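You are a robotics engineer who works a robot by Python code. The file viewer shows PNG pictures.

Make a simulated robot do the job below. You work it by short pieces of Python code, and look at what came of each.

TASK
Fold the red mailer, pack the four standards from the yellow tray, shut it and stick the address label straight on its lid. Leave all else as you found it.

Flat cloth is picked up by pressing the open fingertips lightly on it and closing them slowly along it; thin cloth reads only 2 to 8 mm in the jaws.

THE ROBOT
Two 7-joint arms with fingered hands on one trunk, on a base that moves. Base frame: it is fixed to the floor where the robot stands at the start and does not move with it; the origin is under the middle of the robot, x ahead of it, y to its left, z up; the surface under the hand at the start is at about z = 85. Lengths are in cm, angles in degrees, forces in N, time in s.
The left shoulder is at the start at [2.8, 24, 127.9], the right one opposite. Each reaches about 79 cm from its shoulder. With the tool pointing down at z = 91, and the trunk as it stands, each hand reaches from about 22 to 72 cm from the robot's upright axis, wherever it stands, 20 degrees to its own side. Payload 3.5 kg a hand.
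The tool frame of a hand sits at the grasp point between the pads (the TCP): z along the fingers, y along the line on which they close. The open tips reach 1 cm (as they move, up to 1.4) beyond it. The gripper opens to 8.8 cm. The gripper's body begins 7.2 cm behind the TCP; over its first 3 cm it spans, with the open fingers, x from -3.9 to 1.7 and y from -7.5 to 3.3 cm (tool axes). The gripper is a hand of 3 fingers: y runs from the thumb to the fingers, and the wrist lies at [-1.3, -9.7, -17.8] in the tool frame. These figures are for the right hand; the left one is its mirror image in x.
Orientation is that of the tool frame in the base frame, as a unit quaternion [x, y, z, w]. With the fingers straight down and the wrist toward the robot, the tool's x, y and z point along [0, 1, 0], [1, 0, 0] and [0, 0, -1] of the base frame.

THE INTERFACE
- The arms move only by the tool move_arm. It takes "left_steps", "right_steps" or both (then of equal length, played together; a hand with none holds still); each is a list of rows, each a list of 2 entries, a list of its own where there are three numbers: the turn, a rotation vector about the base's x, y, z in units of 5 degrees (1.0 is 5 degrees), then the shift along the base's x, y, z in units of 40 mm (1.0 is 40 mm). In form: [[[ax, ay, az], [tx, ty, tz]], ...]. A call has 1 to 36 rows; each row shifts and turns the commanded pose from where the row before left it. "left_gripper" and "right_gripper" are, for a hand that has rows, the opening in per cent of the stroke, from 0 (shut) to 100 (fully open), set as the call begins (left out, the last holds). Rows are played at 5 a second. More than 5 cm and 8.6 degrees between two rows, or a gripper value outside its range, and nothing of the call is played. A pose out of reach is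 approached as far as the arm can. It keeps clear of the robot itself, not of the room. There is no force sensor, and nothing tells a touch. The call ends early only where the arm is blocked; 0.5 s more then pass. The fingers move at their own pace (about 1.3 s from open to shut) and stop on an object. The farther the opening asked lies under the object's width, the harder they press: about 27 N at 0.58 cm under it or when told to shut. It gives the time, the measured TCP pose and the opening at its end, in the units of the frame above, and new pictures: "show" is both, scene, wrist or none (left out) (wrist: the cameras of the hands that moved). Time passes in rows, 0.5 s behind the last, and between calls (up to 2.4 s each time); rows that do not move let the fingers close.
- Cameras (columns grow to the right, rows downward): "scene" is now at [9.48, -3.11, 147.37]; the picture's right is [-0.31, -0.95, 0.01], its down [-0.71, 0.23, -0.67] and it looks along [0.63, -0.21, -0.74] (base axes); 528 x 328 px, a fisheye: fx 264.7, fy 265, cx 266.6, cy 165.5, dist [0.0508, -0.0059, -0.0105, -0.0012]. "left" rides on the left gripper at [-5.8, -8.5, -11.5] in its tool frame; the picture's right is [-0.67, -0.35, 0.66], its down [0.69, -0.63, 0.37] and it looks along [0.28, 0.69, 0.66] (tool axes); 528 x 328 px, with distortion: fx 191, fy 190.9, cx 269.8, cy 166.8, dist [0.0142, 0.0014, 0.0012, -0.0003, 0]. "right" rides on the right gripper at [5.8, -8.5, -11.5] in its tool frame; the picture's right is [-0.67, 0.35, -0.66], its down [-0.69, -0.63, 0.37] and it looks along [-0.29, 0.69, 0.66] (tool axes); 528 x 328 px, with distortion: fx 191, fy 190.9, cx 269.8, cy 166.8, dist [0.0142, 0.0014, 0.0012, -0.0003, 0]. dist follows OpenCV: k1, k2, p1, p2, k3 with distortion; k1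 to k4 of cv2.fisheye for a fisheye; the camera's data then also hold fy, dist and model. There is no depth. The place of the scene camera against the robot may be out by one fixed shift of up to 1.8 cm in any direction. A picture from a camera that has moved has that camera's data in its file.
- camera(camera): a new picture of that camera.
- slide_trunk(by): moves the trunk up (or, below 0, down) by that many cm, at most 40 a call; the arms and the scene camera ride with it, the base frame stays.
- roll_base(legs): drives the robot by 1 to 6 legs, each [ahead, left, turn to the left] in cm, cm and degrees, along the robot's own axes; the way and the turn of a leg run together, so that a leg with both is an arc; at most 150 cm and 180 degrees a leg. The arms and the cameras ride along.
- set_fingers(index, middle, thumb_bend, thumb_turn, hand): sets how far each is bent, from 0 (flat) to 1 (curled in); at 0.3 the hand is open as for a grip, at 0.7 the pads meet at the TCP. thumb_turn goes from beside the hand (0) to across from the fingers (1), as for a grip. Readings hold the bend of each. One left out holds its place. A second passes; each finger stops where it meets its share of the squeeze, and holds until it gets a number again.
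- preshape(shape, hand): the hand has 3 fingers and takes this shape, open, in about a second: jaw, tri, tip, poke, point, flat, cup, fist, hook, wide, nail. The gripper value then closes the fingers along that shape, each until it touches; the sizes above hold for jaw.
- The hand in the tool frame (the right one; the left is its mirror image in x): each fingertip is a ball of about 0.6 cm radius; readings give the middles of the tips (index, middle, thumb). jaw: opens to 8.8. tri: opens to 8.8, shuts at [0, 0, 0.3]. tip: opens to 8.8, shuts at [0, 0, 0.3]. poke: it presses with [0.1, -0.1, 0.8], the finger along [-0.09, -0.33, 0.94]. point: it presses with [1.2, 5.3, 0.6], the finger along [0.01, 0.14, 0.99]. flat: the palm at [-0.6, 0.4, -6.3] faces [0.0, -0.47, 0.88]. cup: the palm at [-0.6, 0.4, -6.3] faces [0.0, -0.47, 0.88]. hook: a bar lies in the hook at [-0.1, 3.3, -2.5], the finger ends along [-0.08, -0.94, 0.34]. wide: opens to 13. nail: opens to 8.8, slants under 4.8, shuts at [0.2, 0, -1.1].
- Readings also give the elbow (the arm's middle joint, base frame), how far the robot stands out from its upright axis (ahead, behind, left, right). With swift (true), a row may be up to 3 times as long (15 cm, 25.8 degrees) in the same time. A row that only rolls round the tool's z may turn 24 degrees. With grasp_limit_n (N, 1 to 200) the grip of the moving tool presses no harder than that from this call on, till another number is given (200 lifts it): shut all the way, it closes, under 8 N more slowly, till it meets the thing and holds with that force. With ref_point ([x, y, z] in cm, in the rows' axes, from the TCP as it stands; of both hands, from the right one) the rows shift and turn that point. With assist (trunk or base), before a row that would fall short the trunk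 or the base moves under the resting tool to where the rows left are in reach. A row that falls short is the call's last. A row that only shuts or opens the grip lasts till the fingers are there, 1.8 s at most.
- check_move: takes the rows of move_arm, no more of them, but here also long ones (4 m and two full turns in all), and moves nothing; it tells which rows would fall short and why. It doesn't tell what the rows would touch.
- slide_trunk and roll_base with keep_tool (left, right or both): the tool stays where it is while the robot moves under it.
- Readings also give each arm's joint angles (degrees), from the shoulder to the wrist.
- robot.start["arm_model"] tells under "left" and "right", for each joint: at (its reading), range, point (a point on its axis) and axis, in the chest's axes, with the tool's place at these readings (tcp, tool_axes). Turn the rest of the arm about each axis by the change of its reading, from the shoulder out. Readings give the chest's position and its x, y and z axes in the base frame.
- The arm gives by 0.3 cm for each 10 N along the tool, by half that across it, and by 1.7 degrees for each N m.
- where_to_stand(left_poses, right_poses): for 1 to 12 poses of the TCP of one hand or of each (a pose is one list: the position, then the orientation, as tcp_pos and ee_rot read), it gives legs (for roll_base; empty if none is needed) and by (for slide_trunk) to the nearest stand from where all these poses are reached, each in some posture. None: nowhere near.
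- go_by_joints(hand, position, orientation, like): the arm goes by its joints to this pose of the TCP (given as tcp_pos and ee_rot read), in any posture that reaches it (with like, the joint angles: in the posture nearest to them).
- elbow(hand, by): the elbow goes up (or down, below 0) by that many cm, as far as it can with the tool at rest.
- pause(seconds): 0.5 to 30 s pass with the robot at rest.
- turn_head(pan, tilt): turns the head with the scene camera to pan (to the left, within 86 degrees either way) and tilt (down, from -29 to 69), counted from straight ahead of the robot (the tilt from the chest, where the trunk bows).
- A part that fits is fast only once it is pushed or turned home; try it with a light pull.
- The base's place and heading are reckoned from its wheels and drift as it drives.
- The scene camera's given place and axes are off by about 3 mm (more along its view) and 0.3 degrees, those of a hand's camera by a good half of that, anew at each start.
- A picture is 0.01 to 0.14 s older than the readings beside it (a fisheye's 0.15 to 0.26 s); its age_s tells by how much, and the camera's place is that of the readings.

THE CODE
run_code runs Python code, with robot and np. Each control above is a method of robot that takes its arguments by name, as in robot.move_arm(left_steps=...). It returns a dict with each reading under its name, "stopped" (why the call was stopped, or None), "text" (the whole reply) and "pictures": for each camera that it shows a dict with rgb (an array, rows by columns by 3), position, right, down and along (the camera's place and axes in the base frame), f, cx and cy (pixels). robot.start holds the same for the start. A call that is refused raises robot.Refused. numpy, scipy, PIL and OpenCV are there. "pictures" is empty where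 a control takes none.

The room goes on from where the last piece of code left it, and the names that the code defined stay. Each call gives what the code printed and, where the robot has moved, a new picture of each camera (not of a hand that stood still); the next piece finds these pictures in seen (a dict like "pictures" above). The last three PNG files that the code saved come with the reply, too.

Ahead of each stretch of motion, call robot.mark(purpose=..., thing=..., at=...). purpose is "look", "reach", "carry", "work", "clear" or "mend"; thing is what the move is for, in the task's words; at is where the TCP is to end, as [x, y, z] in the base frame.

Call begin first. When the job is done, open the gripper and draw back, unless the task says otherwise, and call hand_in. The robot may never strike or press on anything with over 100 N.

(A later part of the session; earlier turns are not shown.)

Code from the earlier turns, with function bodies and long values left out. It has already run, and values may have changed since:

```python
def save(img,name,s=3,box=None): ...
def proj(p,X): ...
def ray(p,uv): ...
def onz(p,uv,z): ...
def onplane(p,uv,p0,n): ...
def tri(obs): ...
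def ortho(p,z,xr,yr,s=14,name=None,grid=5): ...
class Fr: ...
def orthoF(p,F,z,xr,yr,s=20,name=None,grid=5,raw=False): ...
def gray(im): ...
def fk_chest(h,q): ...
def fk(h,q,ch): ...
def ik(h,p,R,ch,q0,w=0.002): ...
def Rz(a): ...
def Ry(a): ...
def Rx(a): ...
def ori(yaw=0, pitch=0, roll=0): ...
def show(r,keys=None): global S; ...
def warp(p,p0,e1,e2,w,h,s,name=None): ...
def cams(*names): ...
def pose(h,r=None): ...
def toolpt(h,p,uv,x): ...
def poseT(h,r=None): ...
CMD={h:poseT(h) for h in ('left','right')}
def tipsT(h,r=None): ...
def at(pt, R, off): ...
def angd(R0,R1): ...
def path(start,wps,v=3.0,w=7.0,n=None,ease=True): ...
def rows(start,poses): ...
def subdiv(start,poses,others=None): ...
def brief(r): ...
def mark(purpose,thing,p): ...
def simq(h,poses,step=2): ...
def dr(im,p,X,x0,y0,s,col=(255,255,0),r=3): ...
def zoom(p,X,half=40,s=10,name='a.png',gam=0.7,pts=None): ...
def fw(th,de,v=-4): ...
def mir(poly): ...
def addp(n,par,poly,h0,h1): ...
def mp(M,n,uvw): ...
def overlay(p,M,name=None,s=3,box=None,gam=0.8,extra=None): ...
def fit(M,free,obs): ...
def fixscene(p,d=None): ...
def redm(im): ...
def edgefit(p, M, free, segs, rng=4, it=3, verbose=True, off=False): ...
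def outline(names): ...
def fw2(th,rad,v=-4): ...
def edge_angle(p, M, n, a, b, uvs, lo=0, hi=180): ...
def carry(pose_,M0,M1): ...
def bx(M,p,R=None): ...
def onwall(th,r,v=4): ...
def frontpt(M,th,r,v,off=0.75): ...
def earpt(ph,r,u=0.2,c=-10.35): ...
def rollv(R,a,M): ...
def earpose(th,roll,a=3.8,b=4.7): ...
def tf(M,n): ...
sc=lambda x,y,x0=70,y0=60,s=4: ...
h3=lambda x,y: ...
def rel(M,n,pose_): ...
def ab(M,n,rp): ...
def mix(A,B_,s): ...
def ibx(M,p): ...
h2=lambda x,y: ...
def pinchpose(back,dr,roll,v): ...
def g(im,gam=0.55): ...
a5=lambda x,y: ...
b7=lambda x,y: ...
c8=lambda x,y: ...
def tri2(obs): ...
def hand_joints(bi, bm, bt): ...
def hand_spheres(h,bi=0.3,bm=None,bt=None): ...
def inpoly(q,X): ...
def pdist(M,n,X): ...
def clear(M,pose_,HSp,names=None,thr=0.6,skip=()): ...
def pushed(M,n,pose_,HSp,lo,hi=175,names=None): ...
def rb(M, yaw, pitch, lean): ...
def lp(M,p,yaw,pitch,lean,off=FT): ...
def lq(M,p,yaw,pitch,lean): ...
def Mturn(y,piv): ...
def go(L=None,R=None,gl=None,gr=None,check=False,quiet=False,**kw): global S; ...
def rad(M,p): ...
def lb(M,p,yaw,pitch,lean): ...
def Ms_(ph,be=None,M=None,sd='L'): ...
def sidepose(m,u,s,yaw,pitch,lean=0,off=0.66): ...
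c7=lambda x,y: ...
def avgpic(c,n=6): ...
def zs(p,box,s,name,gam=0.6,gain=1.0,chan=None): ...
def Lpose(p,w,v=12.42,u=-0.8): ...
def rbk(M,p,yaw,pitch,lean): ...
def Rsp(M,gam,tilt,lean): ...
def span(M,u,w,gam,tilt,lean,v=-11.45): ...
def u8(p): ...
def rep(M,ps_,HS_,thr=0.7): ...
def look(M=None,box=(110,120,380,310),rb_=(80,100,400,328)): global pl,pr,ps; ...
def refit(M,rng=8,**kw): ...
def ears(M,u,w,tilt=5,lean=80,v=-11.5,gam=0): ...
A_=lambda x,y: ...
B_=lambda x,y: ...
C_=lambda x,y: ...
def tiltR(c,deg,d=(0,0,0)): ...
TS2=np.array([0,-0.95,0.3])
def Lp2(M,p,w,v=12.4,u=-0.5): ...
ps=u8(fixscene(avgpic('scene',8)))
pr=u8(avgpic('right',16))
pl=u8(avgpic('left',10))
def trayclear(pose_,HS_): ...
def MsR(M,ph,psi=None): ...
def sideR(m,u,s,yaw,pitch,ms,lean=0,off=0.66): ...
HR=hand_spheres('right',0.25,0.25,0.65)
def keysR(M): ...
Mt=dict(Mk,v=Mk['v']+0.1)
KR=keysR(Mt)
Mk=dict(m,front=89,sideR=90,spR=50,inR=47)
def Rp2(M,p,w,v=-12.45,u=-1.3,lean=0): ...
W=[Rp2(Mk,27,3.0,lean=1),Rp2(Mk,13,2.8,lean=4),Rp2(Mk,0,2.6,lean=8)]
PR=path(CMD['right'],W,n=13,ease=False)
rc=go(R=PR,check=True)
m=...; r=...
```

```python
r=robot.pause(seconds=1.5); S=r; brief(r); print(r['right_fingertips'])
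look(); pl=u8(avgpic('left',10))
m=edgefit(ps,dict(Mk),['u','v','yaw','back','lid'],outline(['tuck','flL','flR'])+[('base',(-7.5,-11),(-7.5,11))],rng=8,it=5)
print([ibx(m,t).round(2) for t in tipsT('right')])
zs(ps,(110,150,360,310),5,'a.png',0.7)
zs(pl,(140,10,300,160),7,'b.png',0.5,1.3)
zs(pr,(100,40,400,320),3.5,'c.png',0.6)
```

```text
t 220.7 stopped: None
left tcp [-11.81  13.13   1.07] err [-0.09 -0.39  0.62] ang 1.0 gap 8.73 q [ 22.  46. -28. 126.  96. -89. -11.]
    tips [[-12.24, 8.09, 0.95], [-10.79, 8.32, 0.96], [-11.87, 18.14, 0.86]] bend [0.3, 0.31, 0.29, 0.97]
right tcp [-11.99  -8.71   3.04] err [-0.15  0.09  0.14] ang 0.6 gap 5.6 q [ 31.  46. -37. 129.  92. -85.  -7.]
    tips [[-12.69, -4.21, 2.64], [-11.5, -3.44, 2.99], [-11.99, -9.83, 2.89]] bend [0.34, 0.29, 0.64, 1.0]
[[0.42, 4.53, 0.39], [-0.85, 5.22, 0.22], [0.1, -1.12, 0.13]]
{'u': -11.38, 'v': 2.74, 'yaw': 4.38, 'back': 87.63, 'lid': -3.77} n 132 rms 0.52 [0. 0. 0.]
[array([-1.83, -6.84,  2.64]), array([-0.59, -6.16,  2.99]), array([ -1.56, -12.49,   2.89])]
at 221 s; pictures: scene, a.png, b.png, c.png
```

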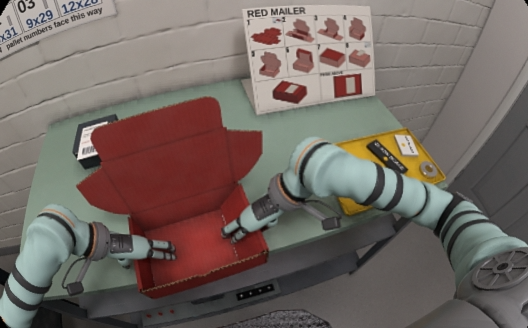

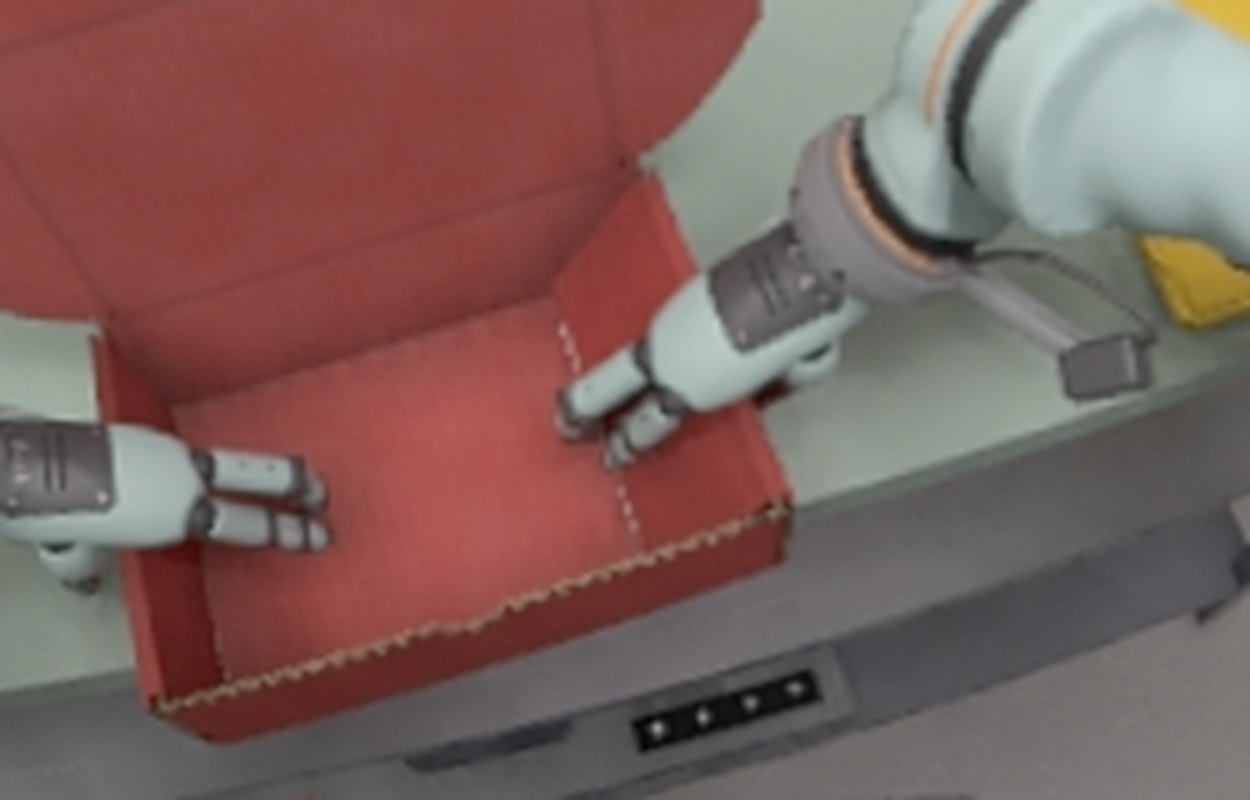

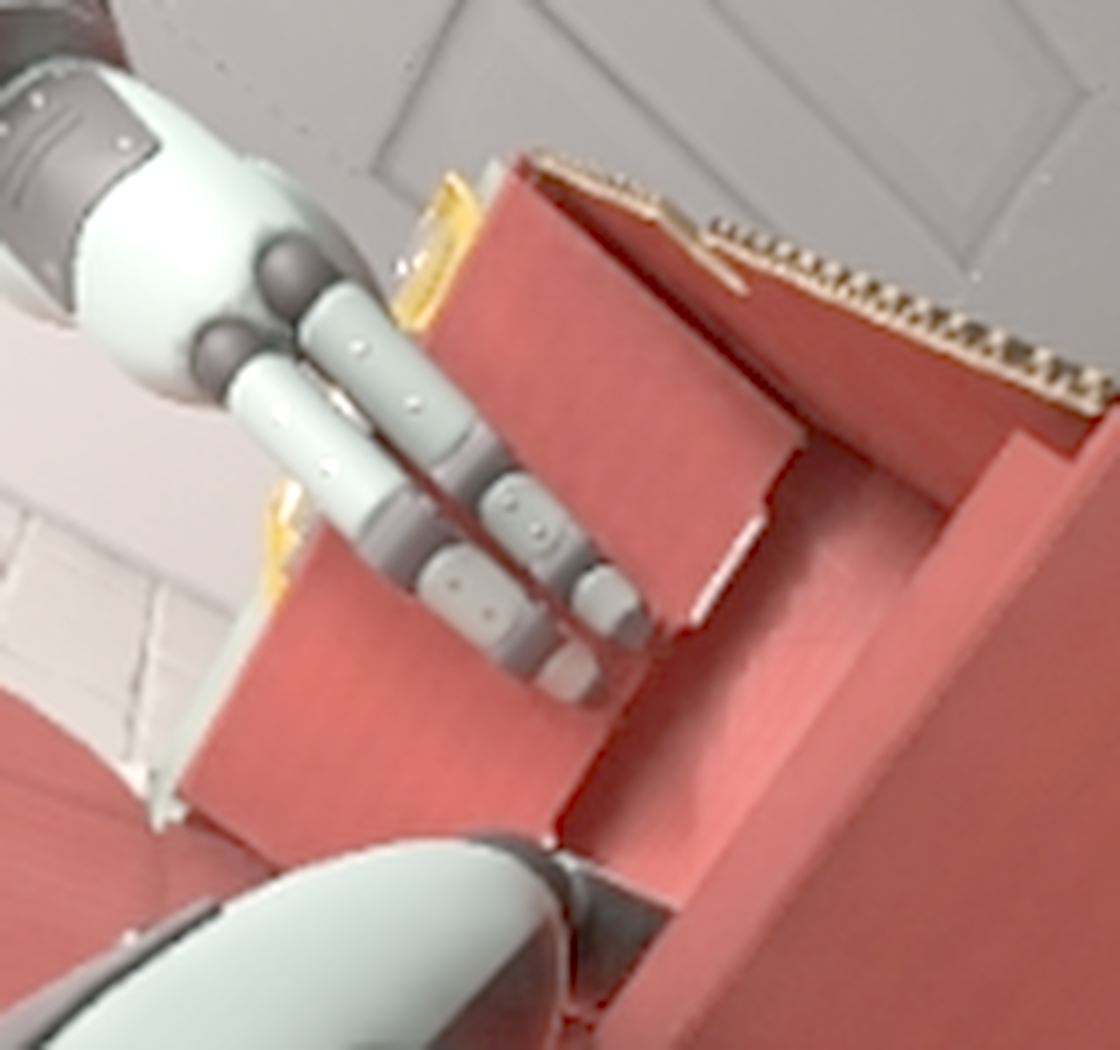

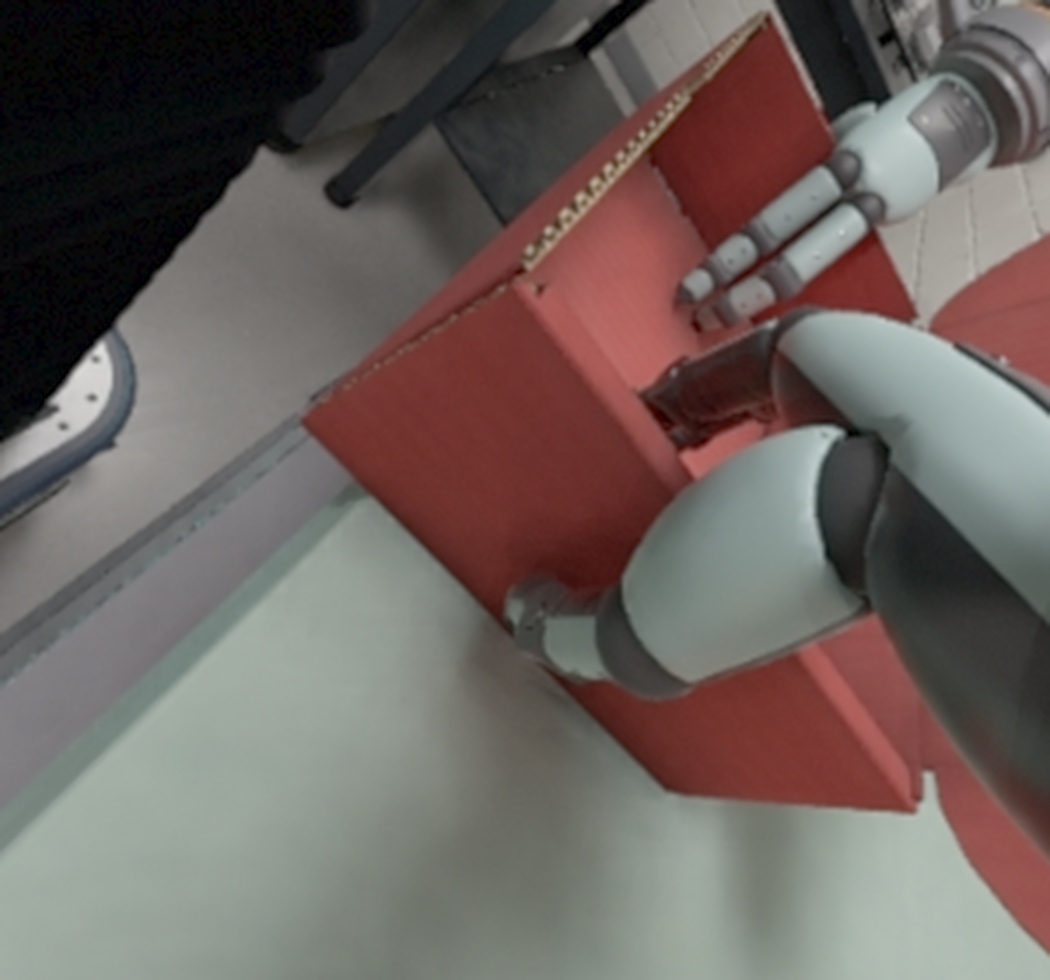

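```python
mark('work','red mailer: press the right inner wall against the ears',CMD['right'][0])
r=robot.set_fingers(index=0.7,middle=0.7,hand='right'); S=r; print(r['right_fingertips'],r['right_bend'])
r=robot.pause(seconds=1.0); S=r; brief(r); print(r['right_fingertips'])
look(); pl=u8(avgpic('left',10))
m=edgefit(ps,dict(Mk),['u','v','yaw','back','lid'],outline(['tuck','flL','flR'])+[('base',(-7.5,-11),(-7.5,11))],rng=8,it=5)
print([ibx(m,t).round(2) for t in tipsT('right')])
zs(ps,(110,150,360,310),5,'a.png',0.7)
zs(pl,(140,10,300,160),7,'b.png',0.5,1.3)
zs(pr,(100,40,400,320),3.5,'c.png',0.6)
```

```text
[[0.48, 3.94, 0.35], [-1.27, 2.97, 0.85], [0.1, -1.12, 0.13]] [0.38, 0.45, 0.63, 1.0]
t 222.8 stopped: None
left tcp [-11.85  13.28   1.07] err [-0.12 -0.24  0.62] ang 1.0 gap 8.83 q [ 22.  46. -28. 126.  96. -89. -12.]
    tips [[-12.27, 8.23, 0.95], [-10.82, 8.46, 0.96], [-11.91, 18.29, 0.86]] bend [0.3, 0.3, 0.29, 0.97]
right tcp [-12.14  -8.69   3.06] err [-0.3   0.11  0.16] ang 0.4 gap 3.64 q [ 31.  46. -38. 129.  92. -85.  -7.]
    tips [[-12.87, -4.79, 2.68], [-10.96, -5.64, 2.39], [-12.14, -9.81, 2.91]] bend [0.38, 0.46, 0.63, 1.0]
[[0.48, 3.94, 0.35], [-1.3, 2.95, 0.88], [0.1, -1.12, 0.13]]
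{'u': -11.38, 'v': 2.72, 'yaw': 4.39, 'back': 87.63, 'lid': -3.71} n 132 rms 0.52 [0. 0. 0.]
[array([-2.05, -7.38,  2.68]), array([-0.22, -8.37,  2.39]), array([ -1.72, -12.44,   2.91])]
at 223 s; pictures: scene, right, a.png, b.png, c.png
```

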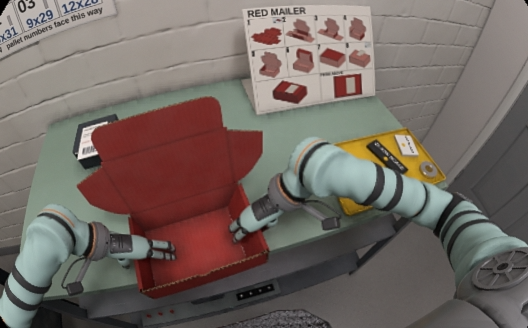

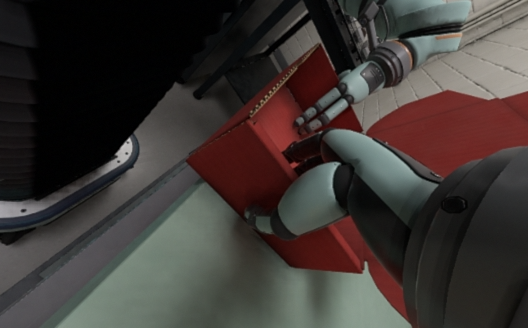

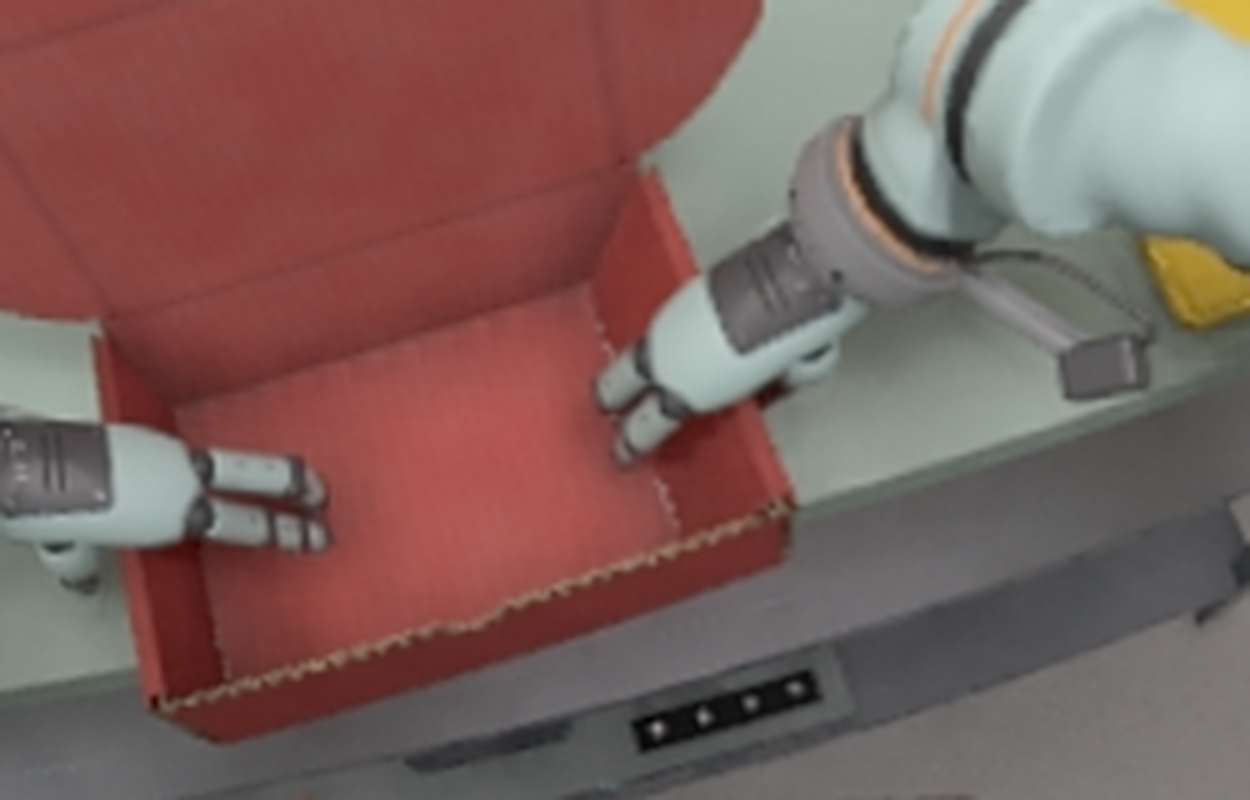

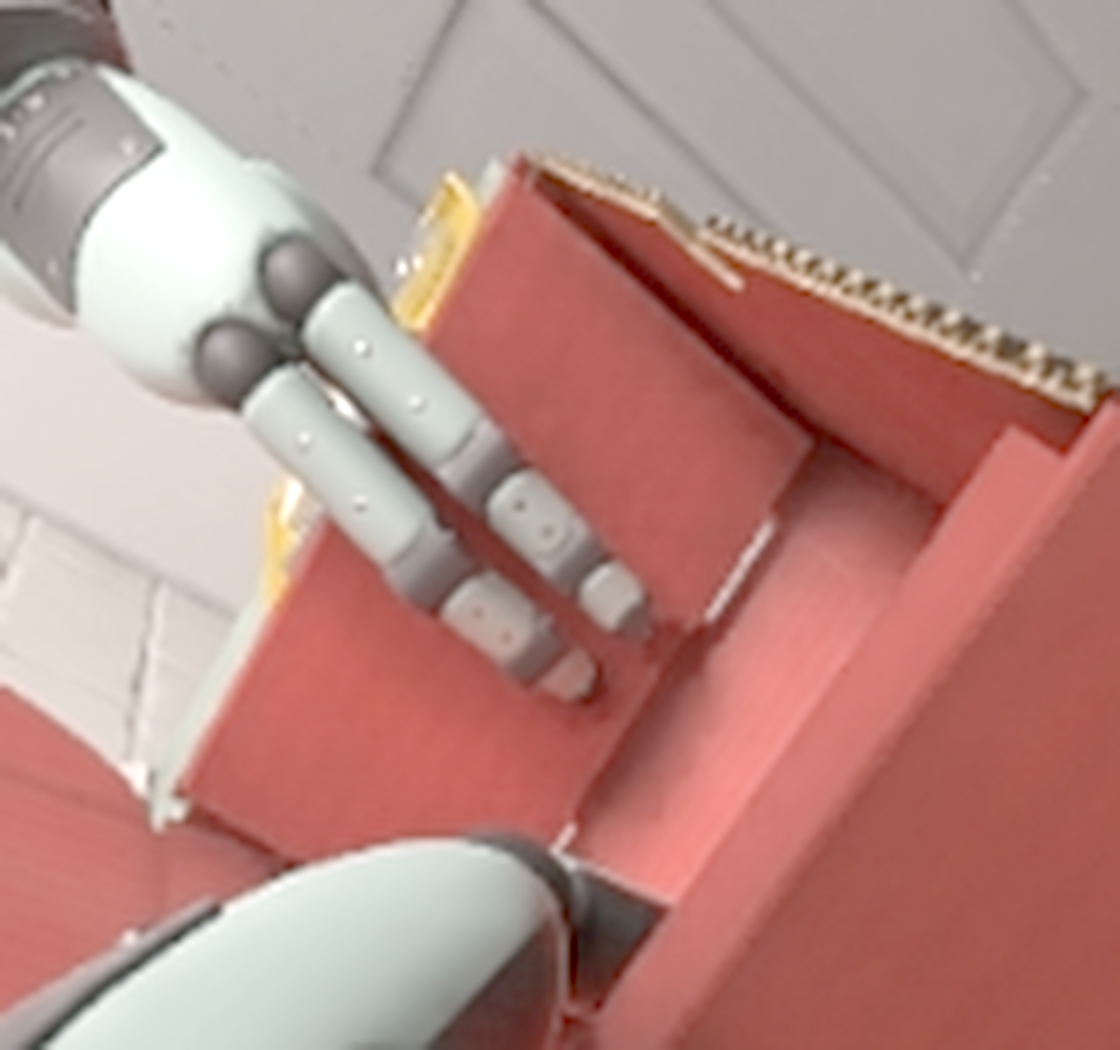

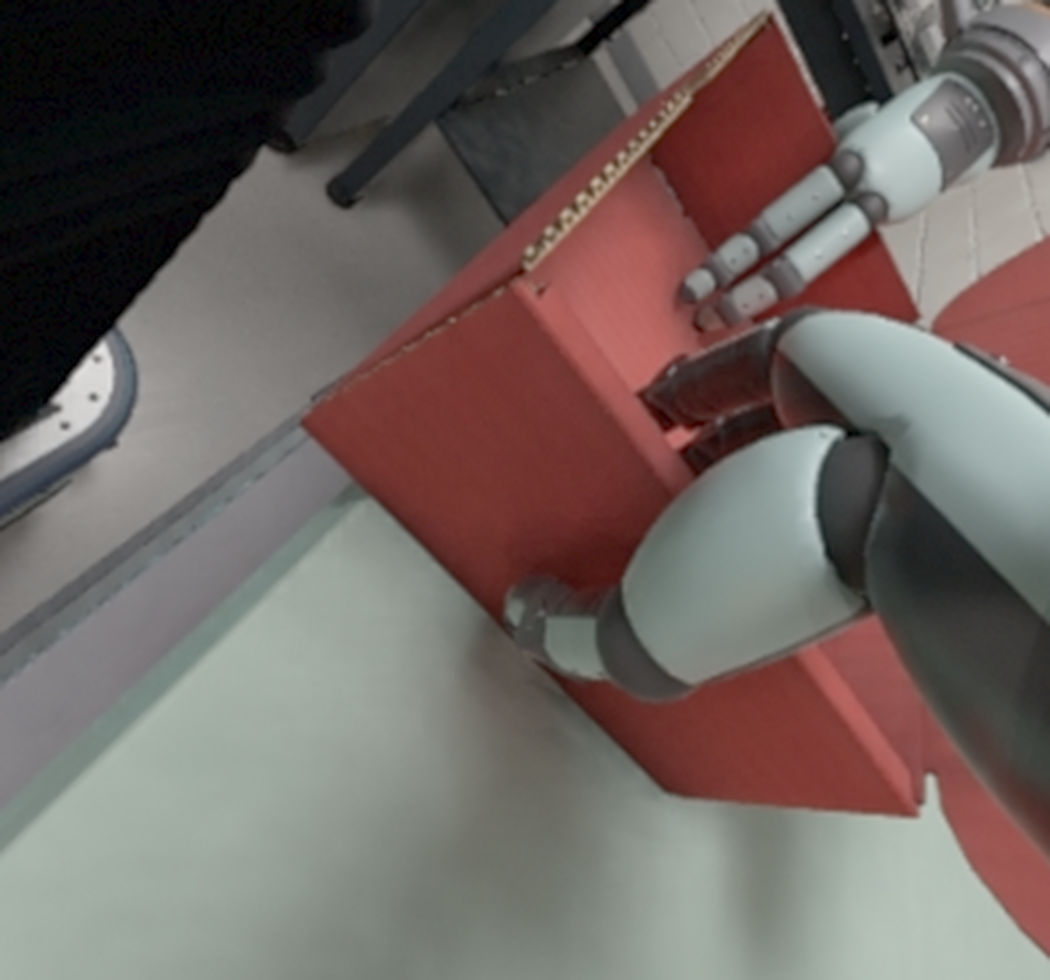

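```python
c=CMD['right']
r=go(R=[c],gr=0,grasp_limit_n=200); print(r['right_shape'],r['right_fingertips'])
look(); pl=u8(avgpic('left',10))
m=edgefit(ps,dict(Mk),['u','v','yaw','back','lid'],outline(['tuck','flL','flR'])+[('base',(-7.5,-11),(-7.5,11))],rng=8,it=5)
print([ibx(m,t).round(2) for t in tipsT('right')])
zs(ps,(110,150,360,310),5,'a.png',0.7)
zs(pl,(140,10,300,160),7,'b.png',0.5,1.3)
zs(pr,(100,40,400,320),3.5,'c.png',0.6)
```

```text
t 223.5 stopped: None
left tcp [-11.83  13.28   1.02] err [-0.1  -0.23  0.57] ang 0.9 gap 8.84 q [ 22.  46. -29. 126.  96. -89. -11.]
    tips [[-12.26, 8.24, 0.89], [-10.88, 8.1, 0.84], [-11.88, 18.29, 0.82]] bend [0.3, 0.29, 0.29, 0.97]
right tcp [-11.95  -8.69   3.02] err [-0.1   0.11  0.12] ang 0.4 gap 2.97 q [ 31.  46. -38. 129.  92. -85.  -7.]
    tips [[-12.73, -5.0, 2.65], [-11.03, -6.54, 2.5], [-11.8, -10.14, 2.79]] bend [0.42, 0.55, 0.63, 1.0]
wide [[0.55, 3.73, 0.32], [-0.99, 2.07, 0.68], [-0.01, -1.46, 0.22]]
{'u': -11.39, 'v': 2.57, 'yaw': 4.1, 'back': 87.71, 'lid': -3.81} n 132 rms 0.52 [0. 0. 0.]
[array([-1.88, -7.46,  2.65]), array([-0.3 , -9.11,  2.5 ]), array([ -1.32, -12.65,   2.79])]
at 223 s; pictures: scene, right, a.png, b.png, c.png
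```

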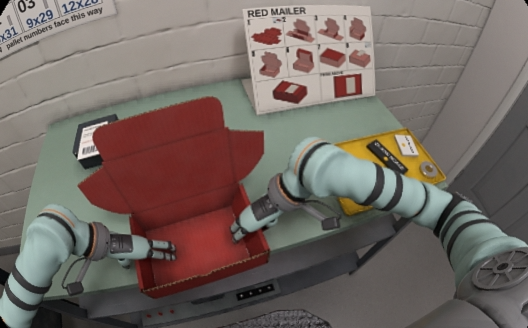

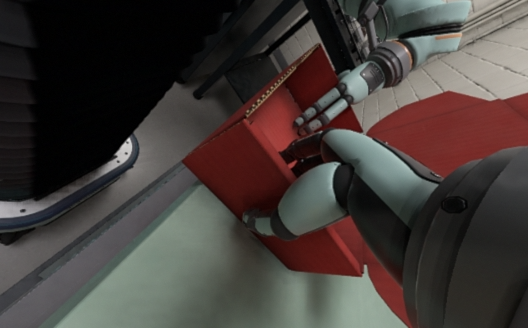

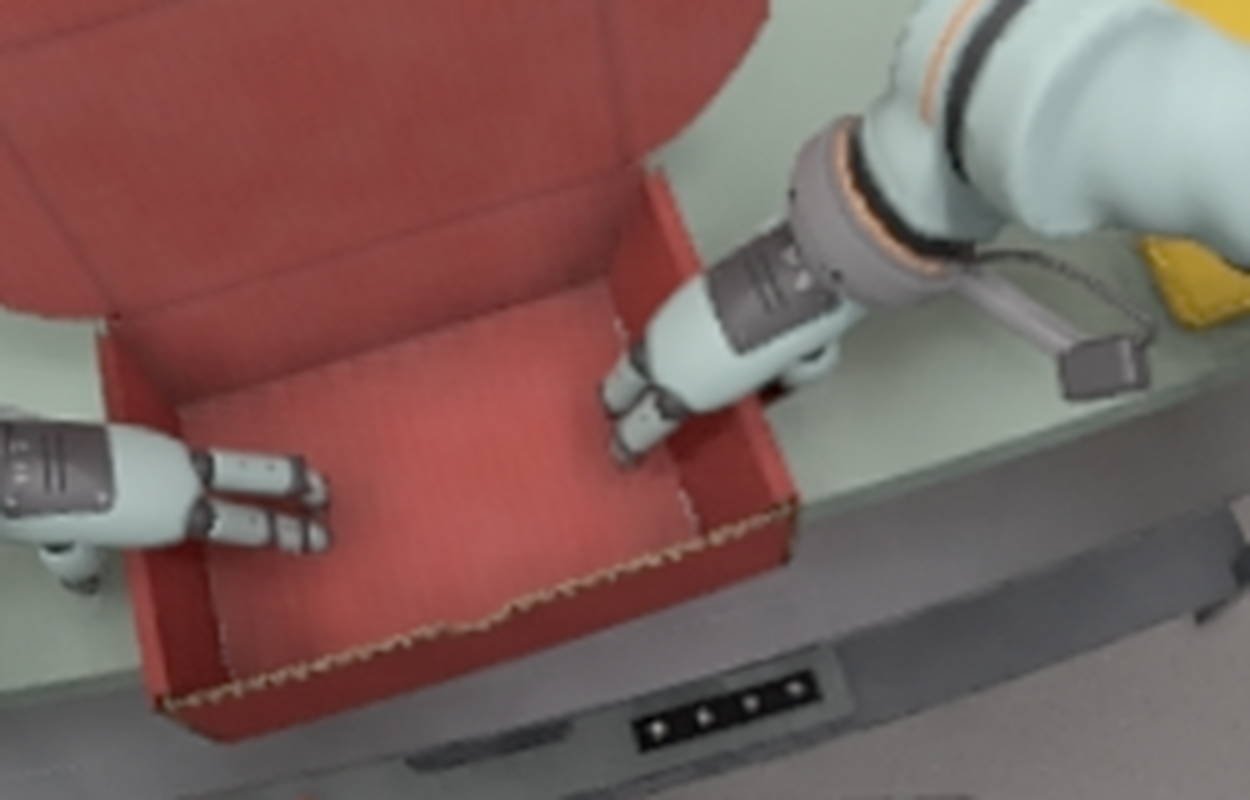

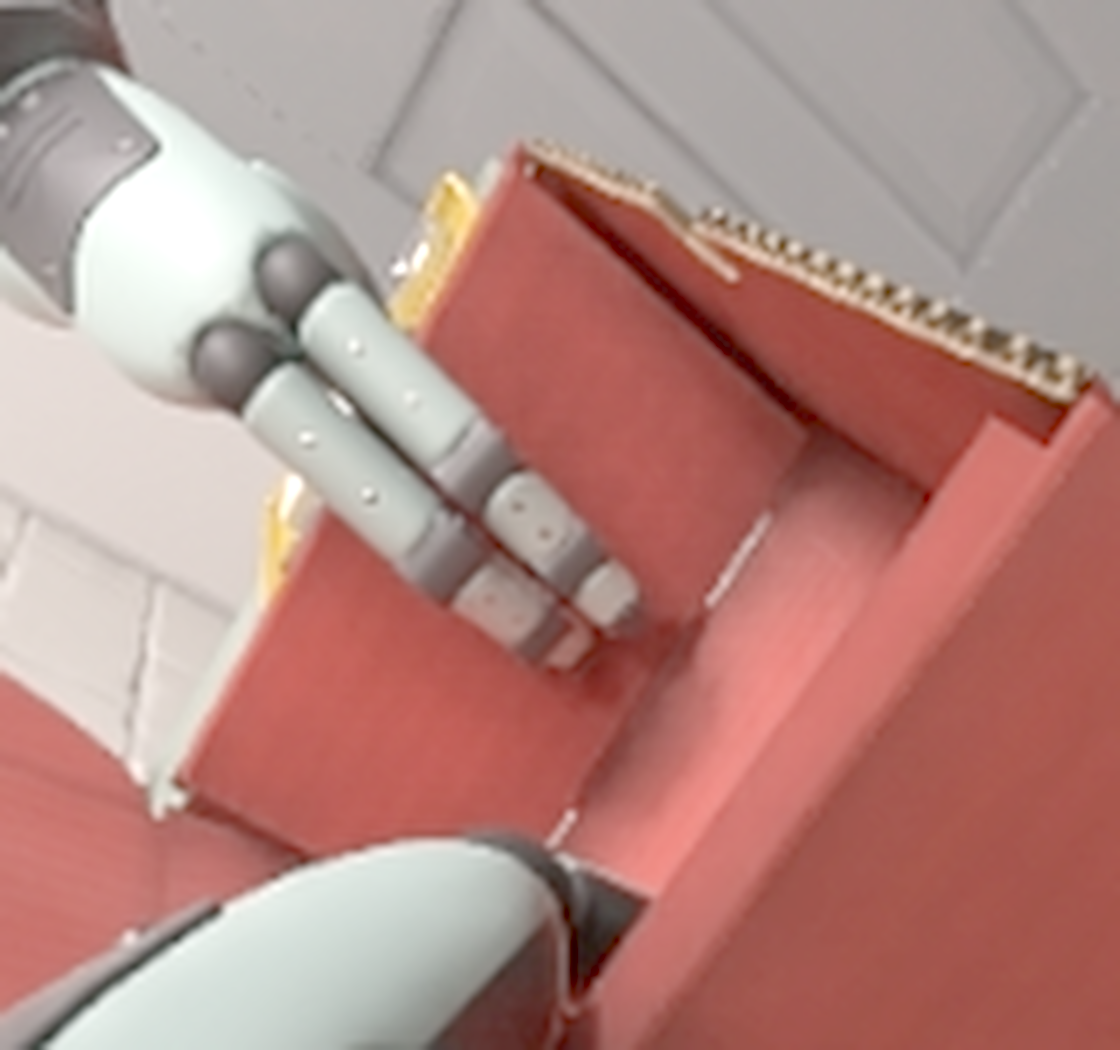

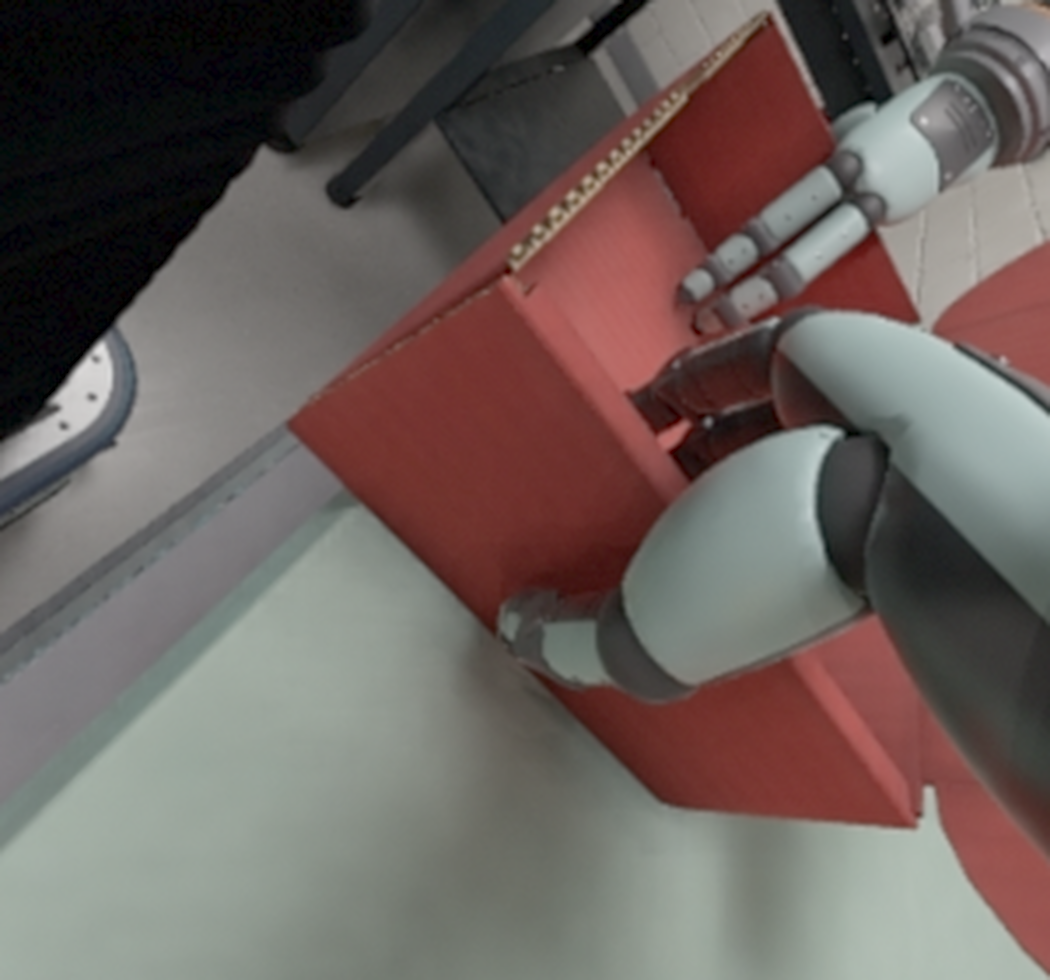

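```python
r=robot.pause(seconds=1.5); S=r; brief(r); print(r['right_fingertips'])
def lookR():
    global m,pl
    look(); pl=u8(avgpic('left',12))
    m=edgefit(ps,dict(Mk),['u','v','yaw','back','lid'],outline(['tuck','flL','flR'])+[('base',(-7.5,-11),(-7.5,11))],rng=8,it=5)
    print([ibx(m,t).round(2) for t in tipsT('right')])
    zs(ps,(190,170,320,290),8,'a.png',0.7)
    zs(pl,(140,10,300,160),7,'b.png',0.5,1.3)
    zs(pr,(150,60,330,240),6,'c.png',0.6)
lookR()
```

```text
t 225.0 stopped: None
left tcp [-11.82  13.23   1.02] err [-0.1  -0.28  0.57] ang 0.9 gap 8.72 q [ 22.  46. -29. 126.  96. -89. -11.]
    tips [[-12.25, 8.19, 0.89], [-10.9, 8.25, 0.87], [-11.88, 18.24, 0.82]] bend [0.3, 0.31, 0.29, 0.97]
right tcp [-11.96  -8.68   3.02] err [-0.12  0.12  0.12] ang 0.5 gap 2.37 q [ 31.  46. -38. 129.  92. -85.  -7.]
    tips [[-12.54, -6.9, 2.58], [-11.14, -6.97, 2.68], [-11.87, -10.18, 2.96]] bend [0.59, 0.59, 0.59, 1.0]
[[0.51, 1.81, 0.39], [-0.88, 1.64, 0.48], [0.03, -1.5, 0.05]]
{'u': -11.4, 'v': 2.34, 'yaw': 3.99, 'back': 87.65, 'lid': -3.77} n 132 rms 0.52 [0. 0. 0.]
[array([-1.78, -9.14,  2.58]), array([-0.39, -9.31,  2.68]), array([ -1.34, -12.46,   2.96])]
at 225 s; pictures: scene, right, a.png, b.png, c.png
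```

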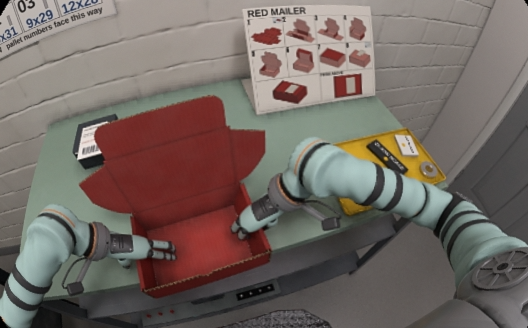

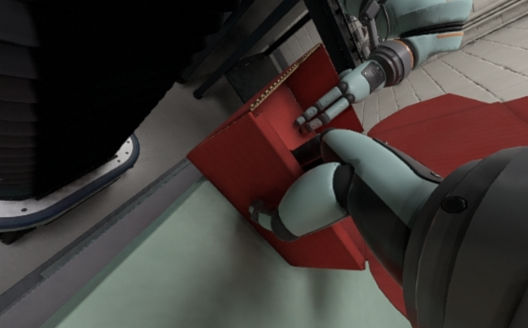

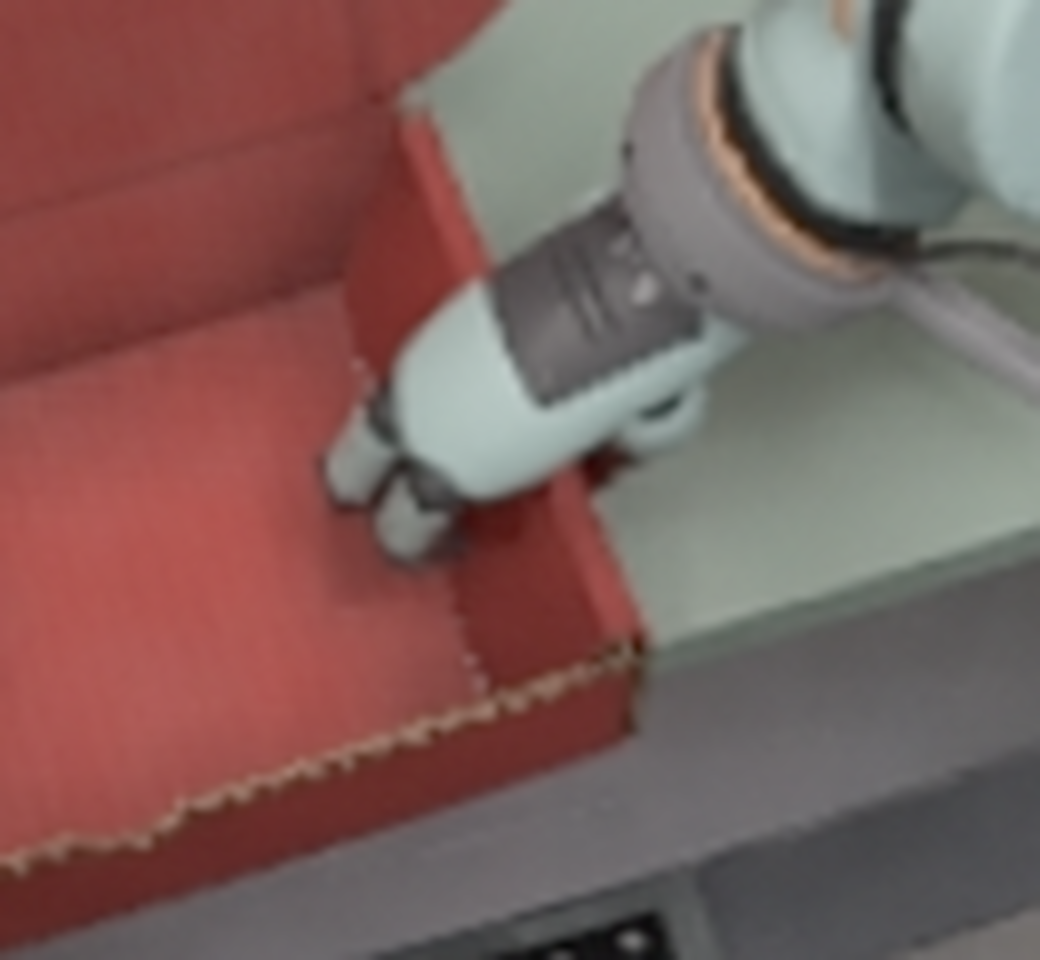

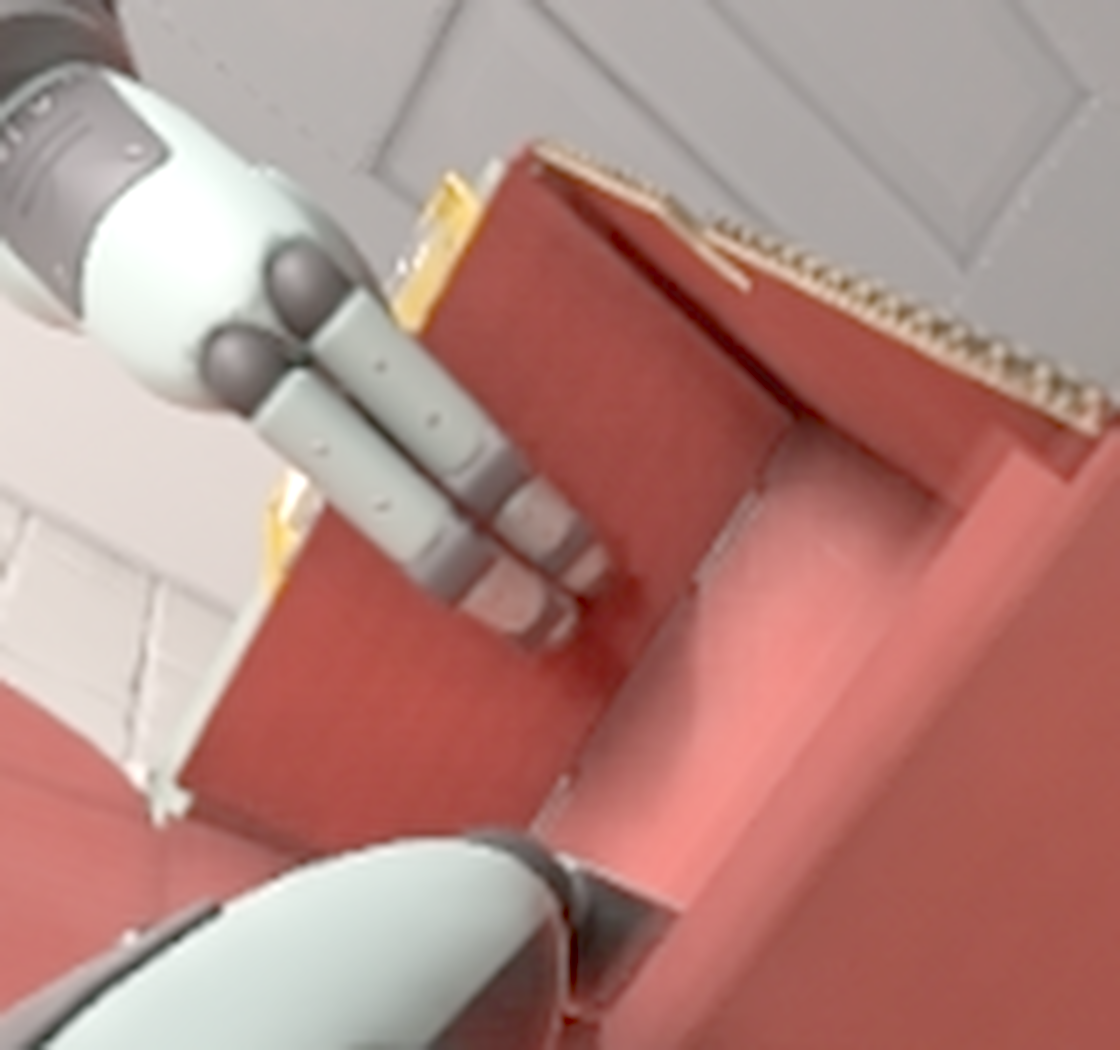

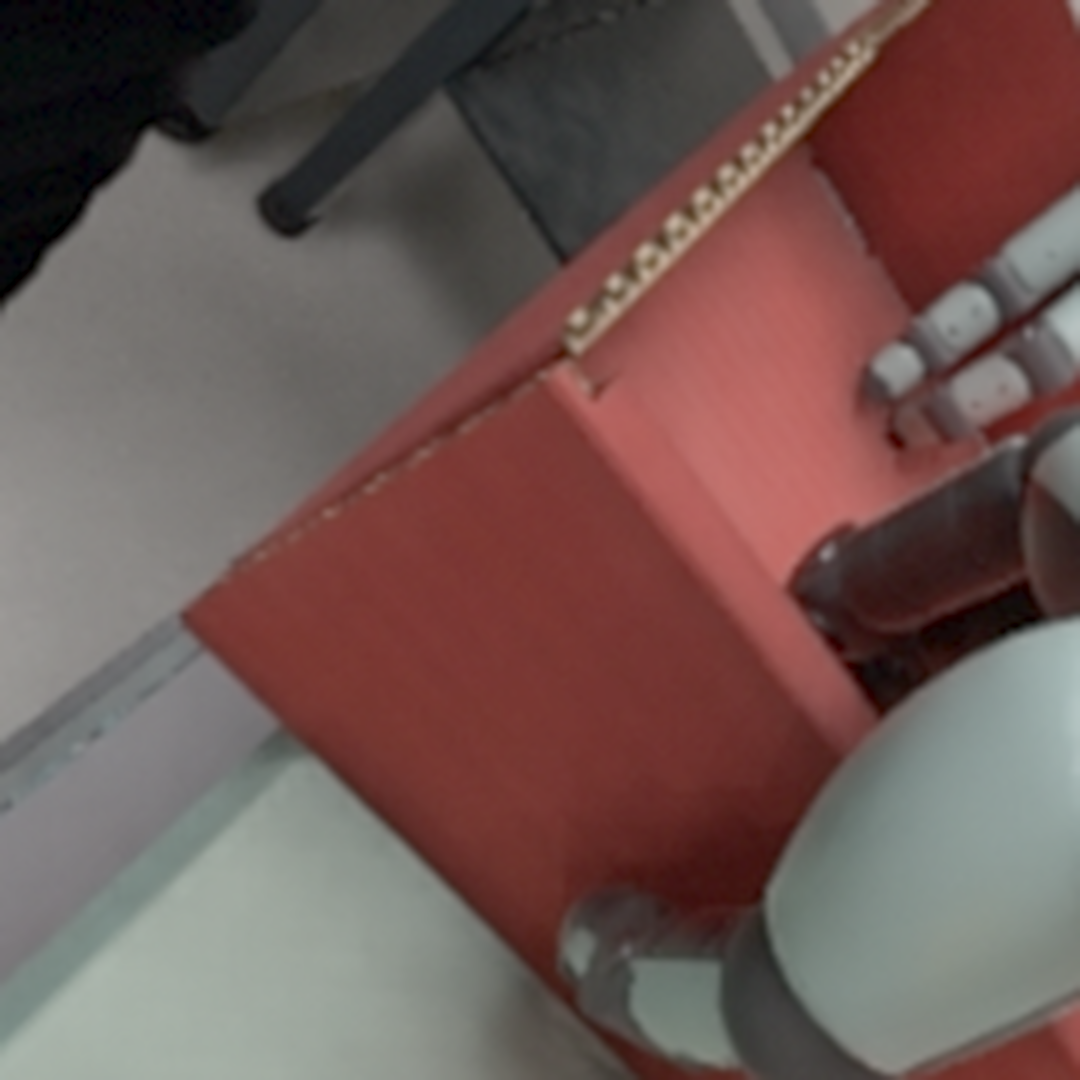

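```python
Mk=dict(m,front=88.5,sideR=90,spR=82,inR=98,efR=90,ebR=90)
pl=u8(avgpic('left',20))
overlay(pl,Mk,'a.png',12,(195,50,275,140),gam=0.45)
zs(pl,(195,50,275,140),12,'b.png',0.5,1.3)
overlay(ps,Mk,'c.png',10,(215,170,295,280),gam=0.6)
```

```text
at 225 s; pictures: a.png, b.png, c.png
```

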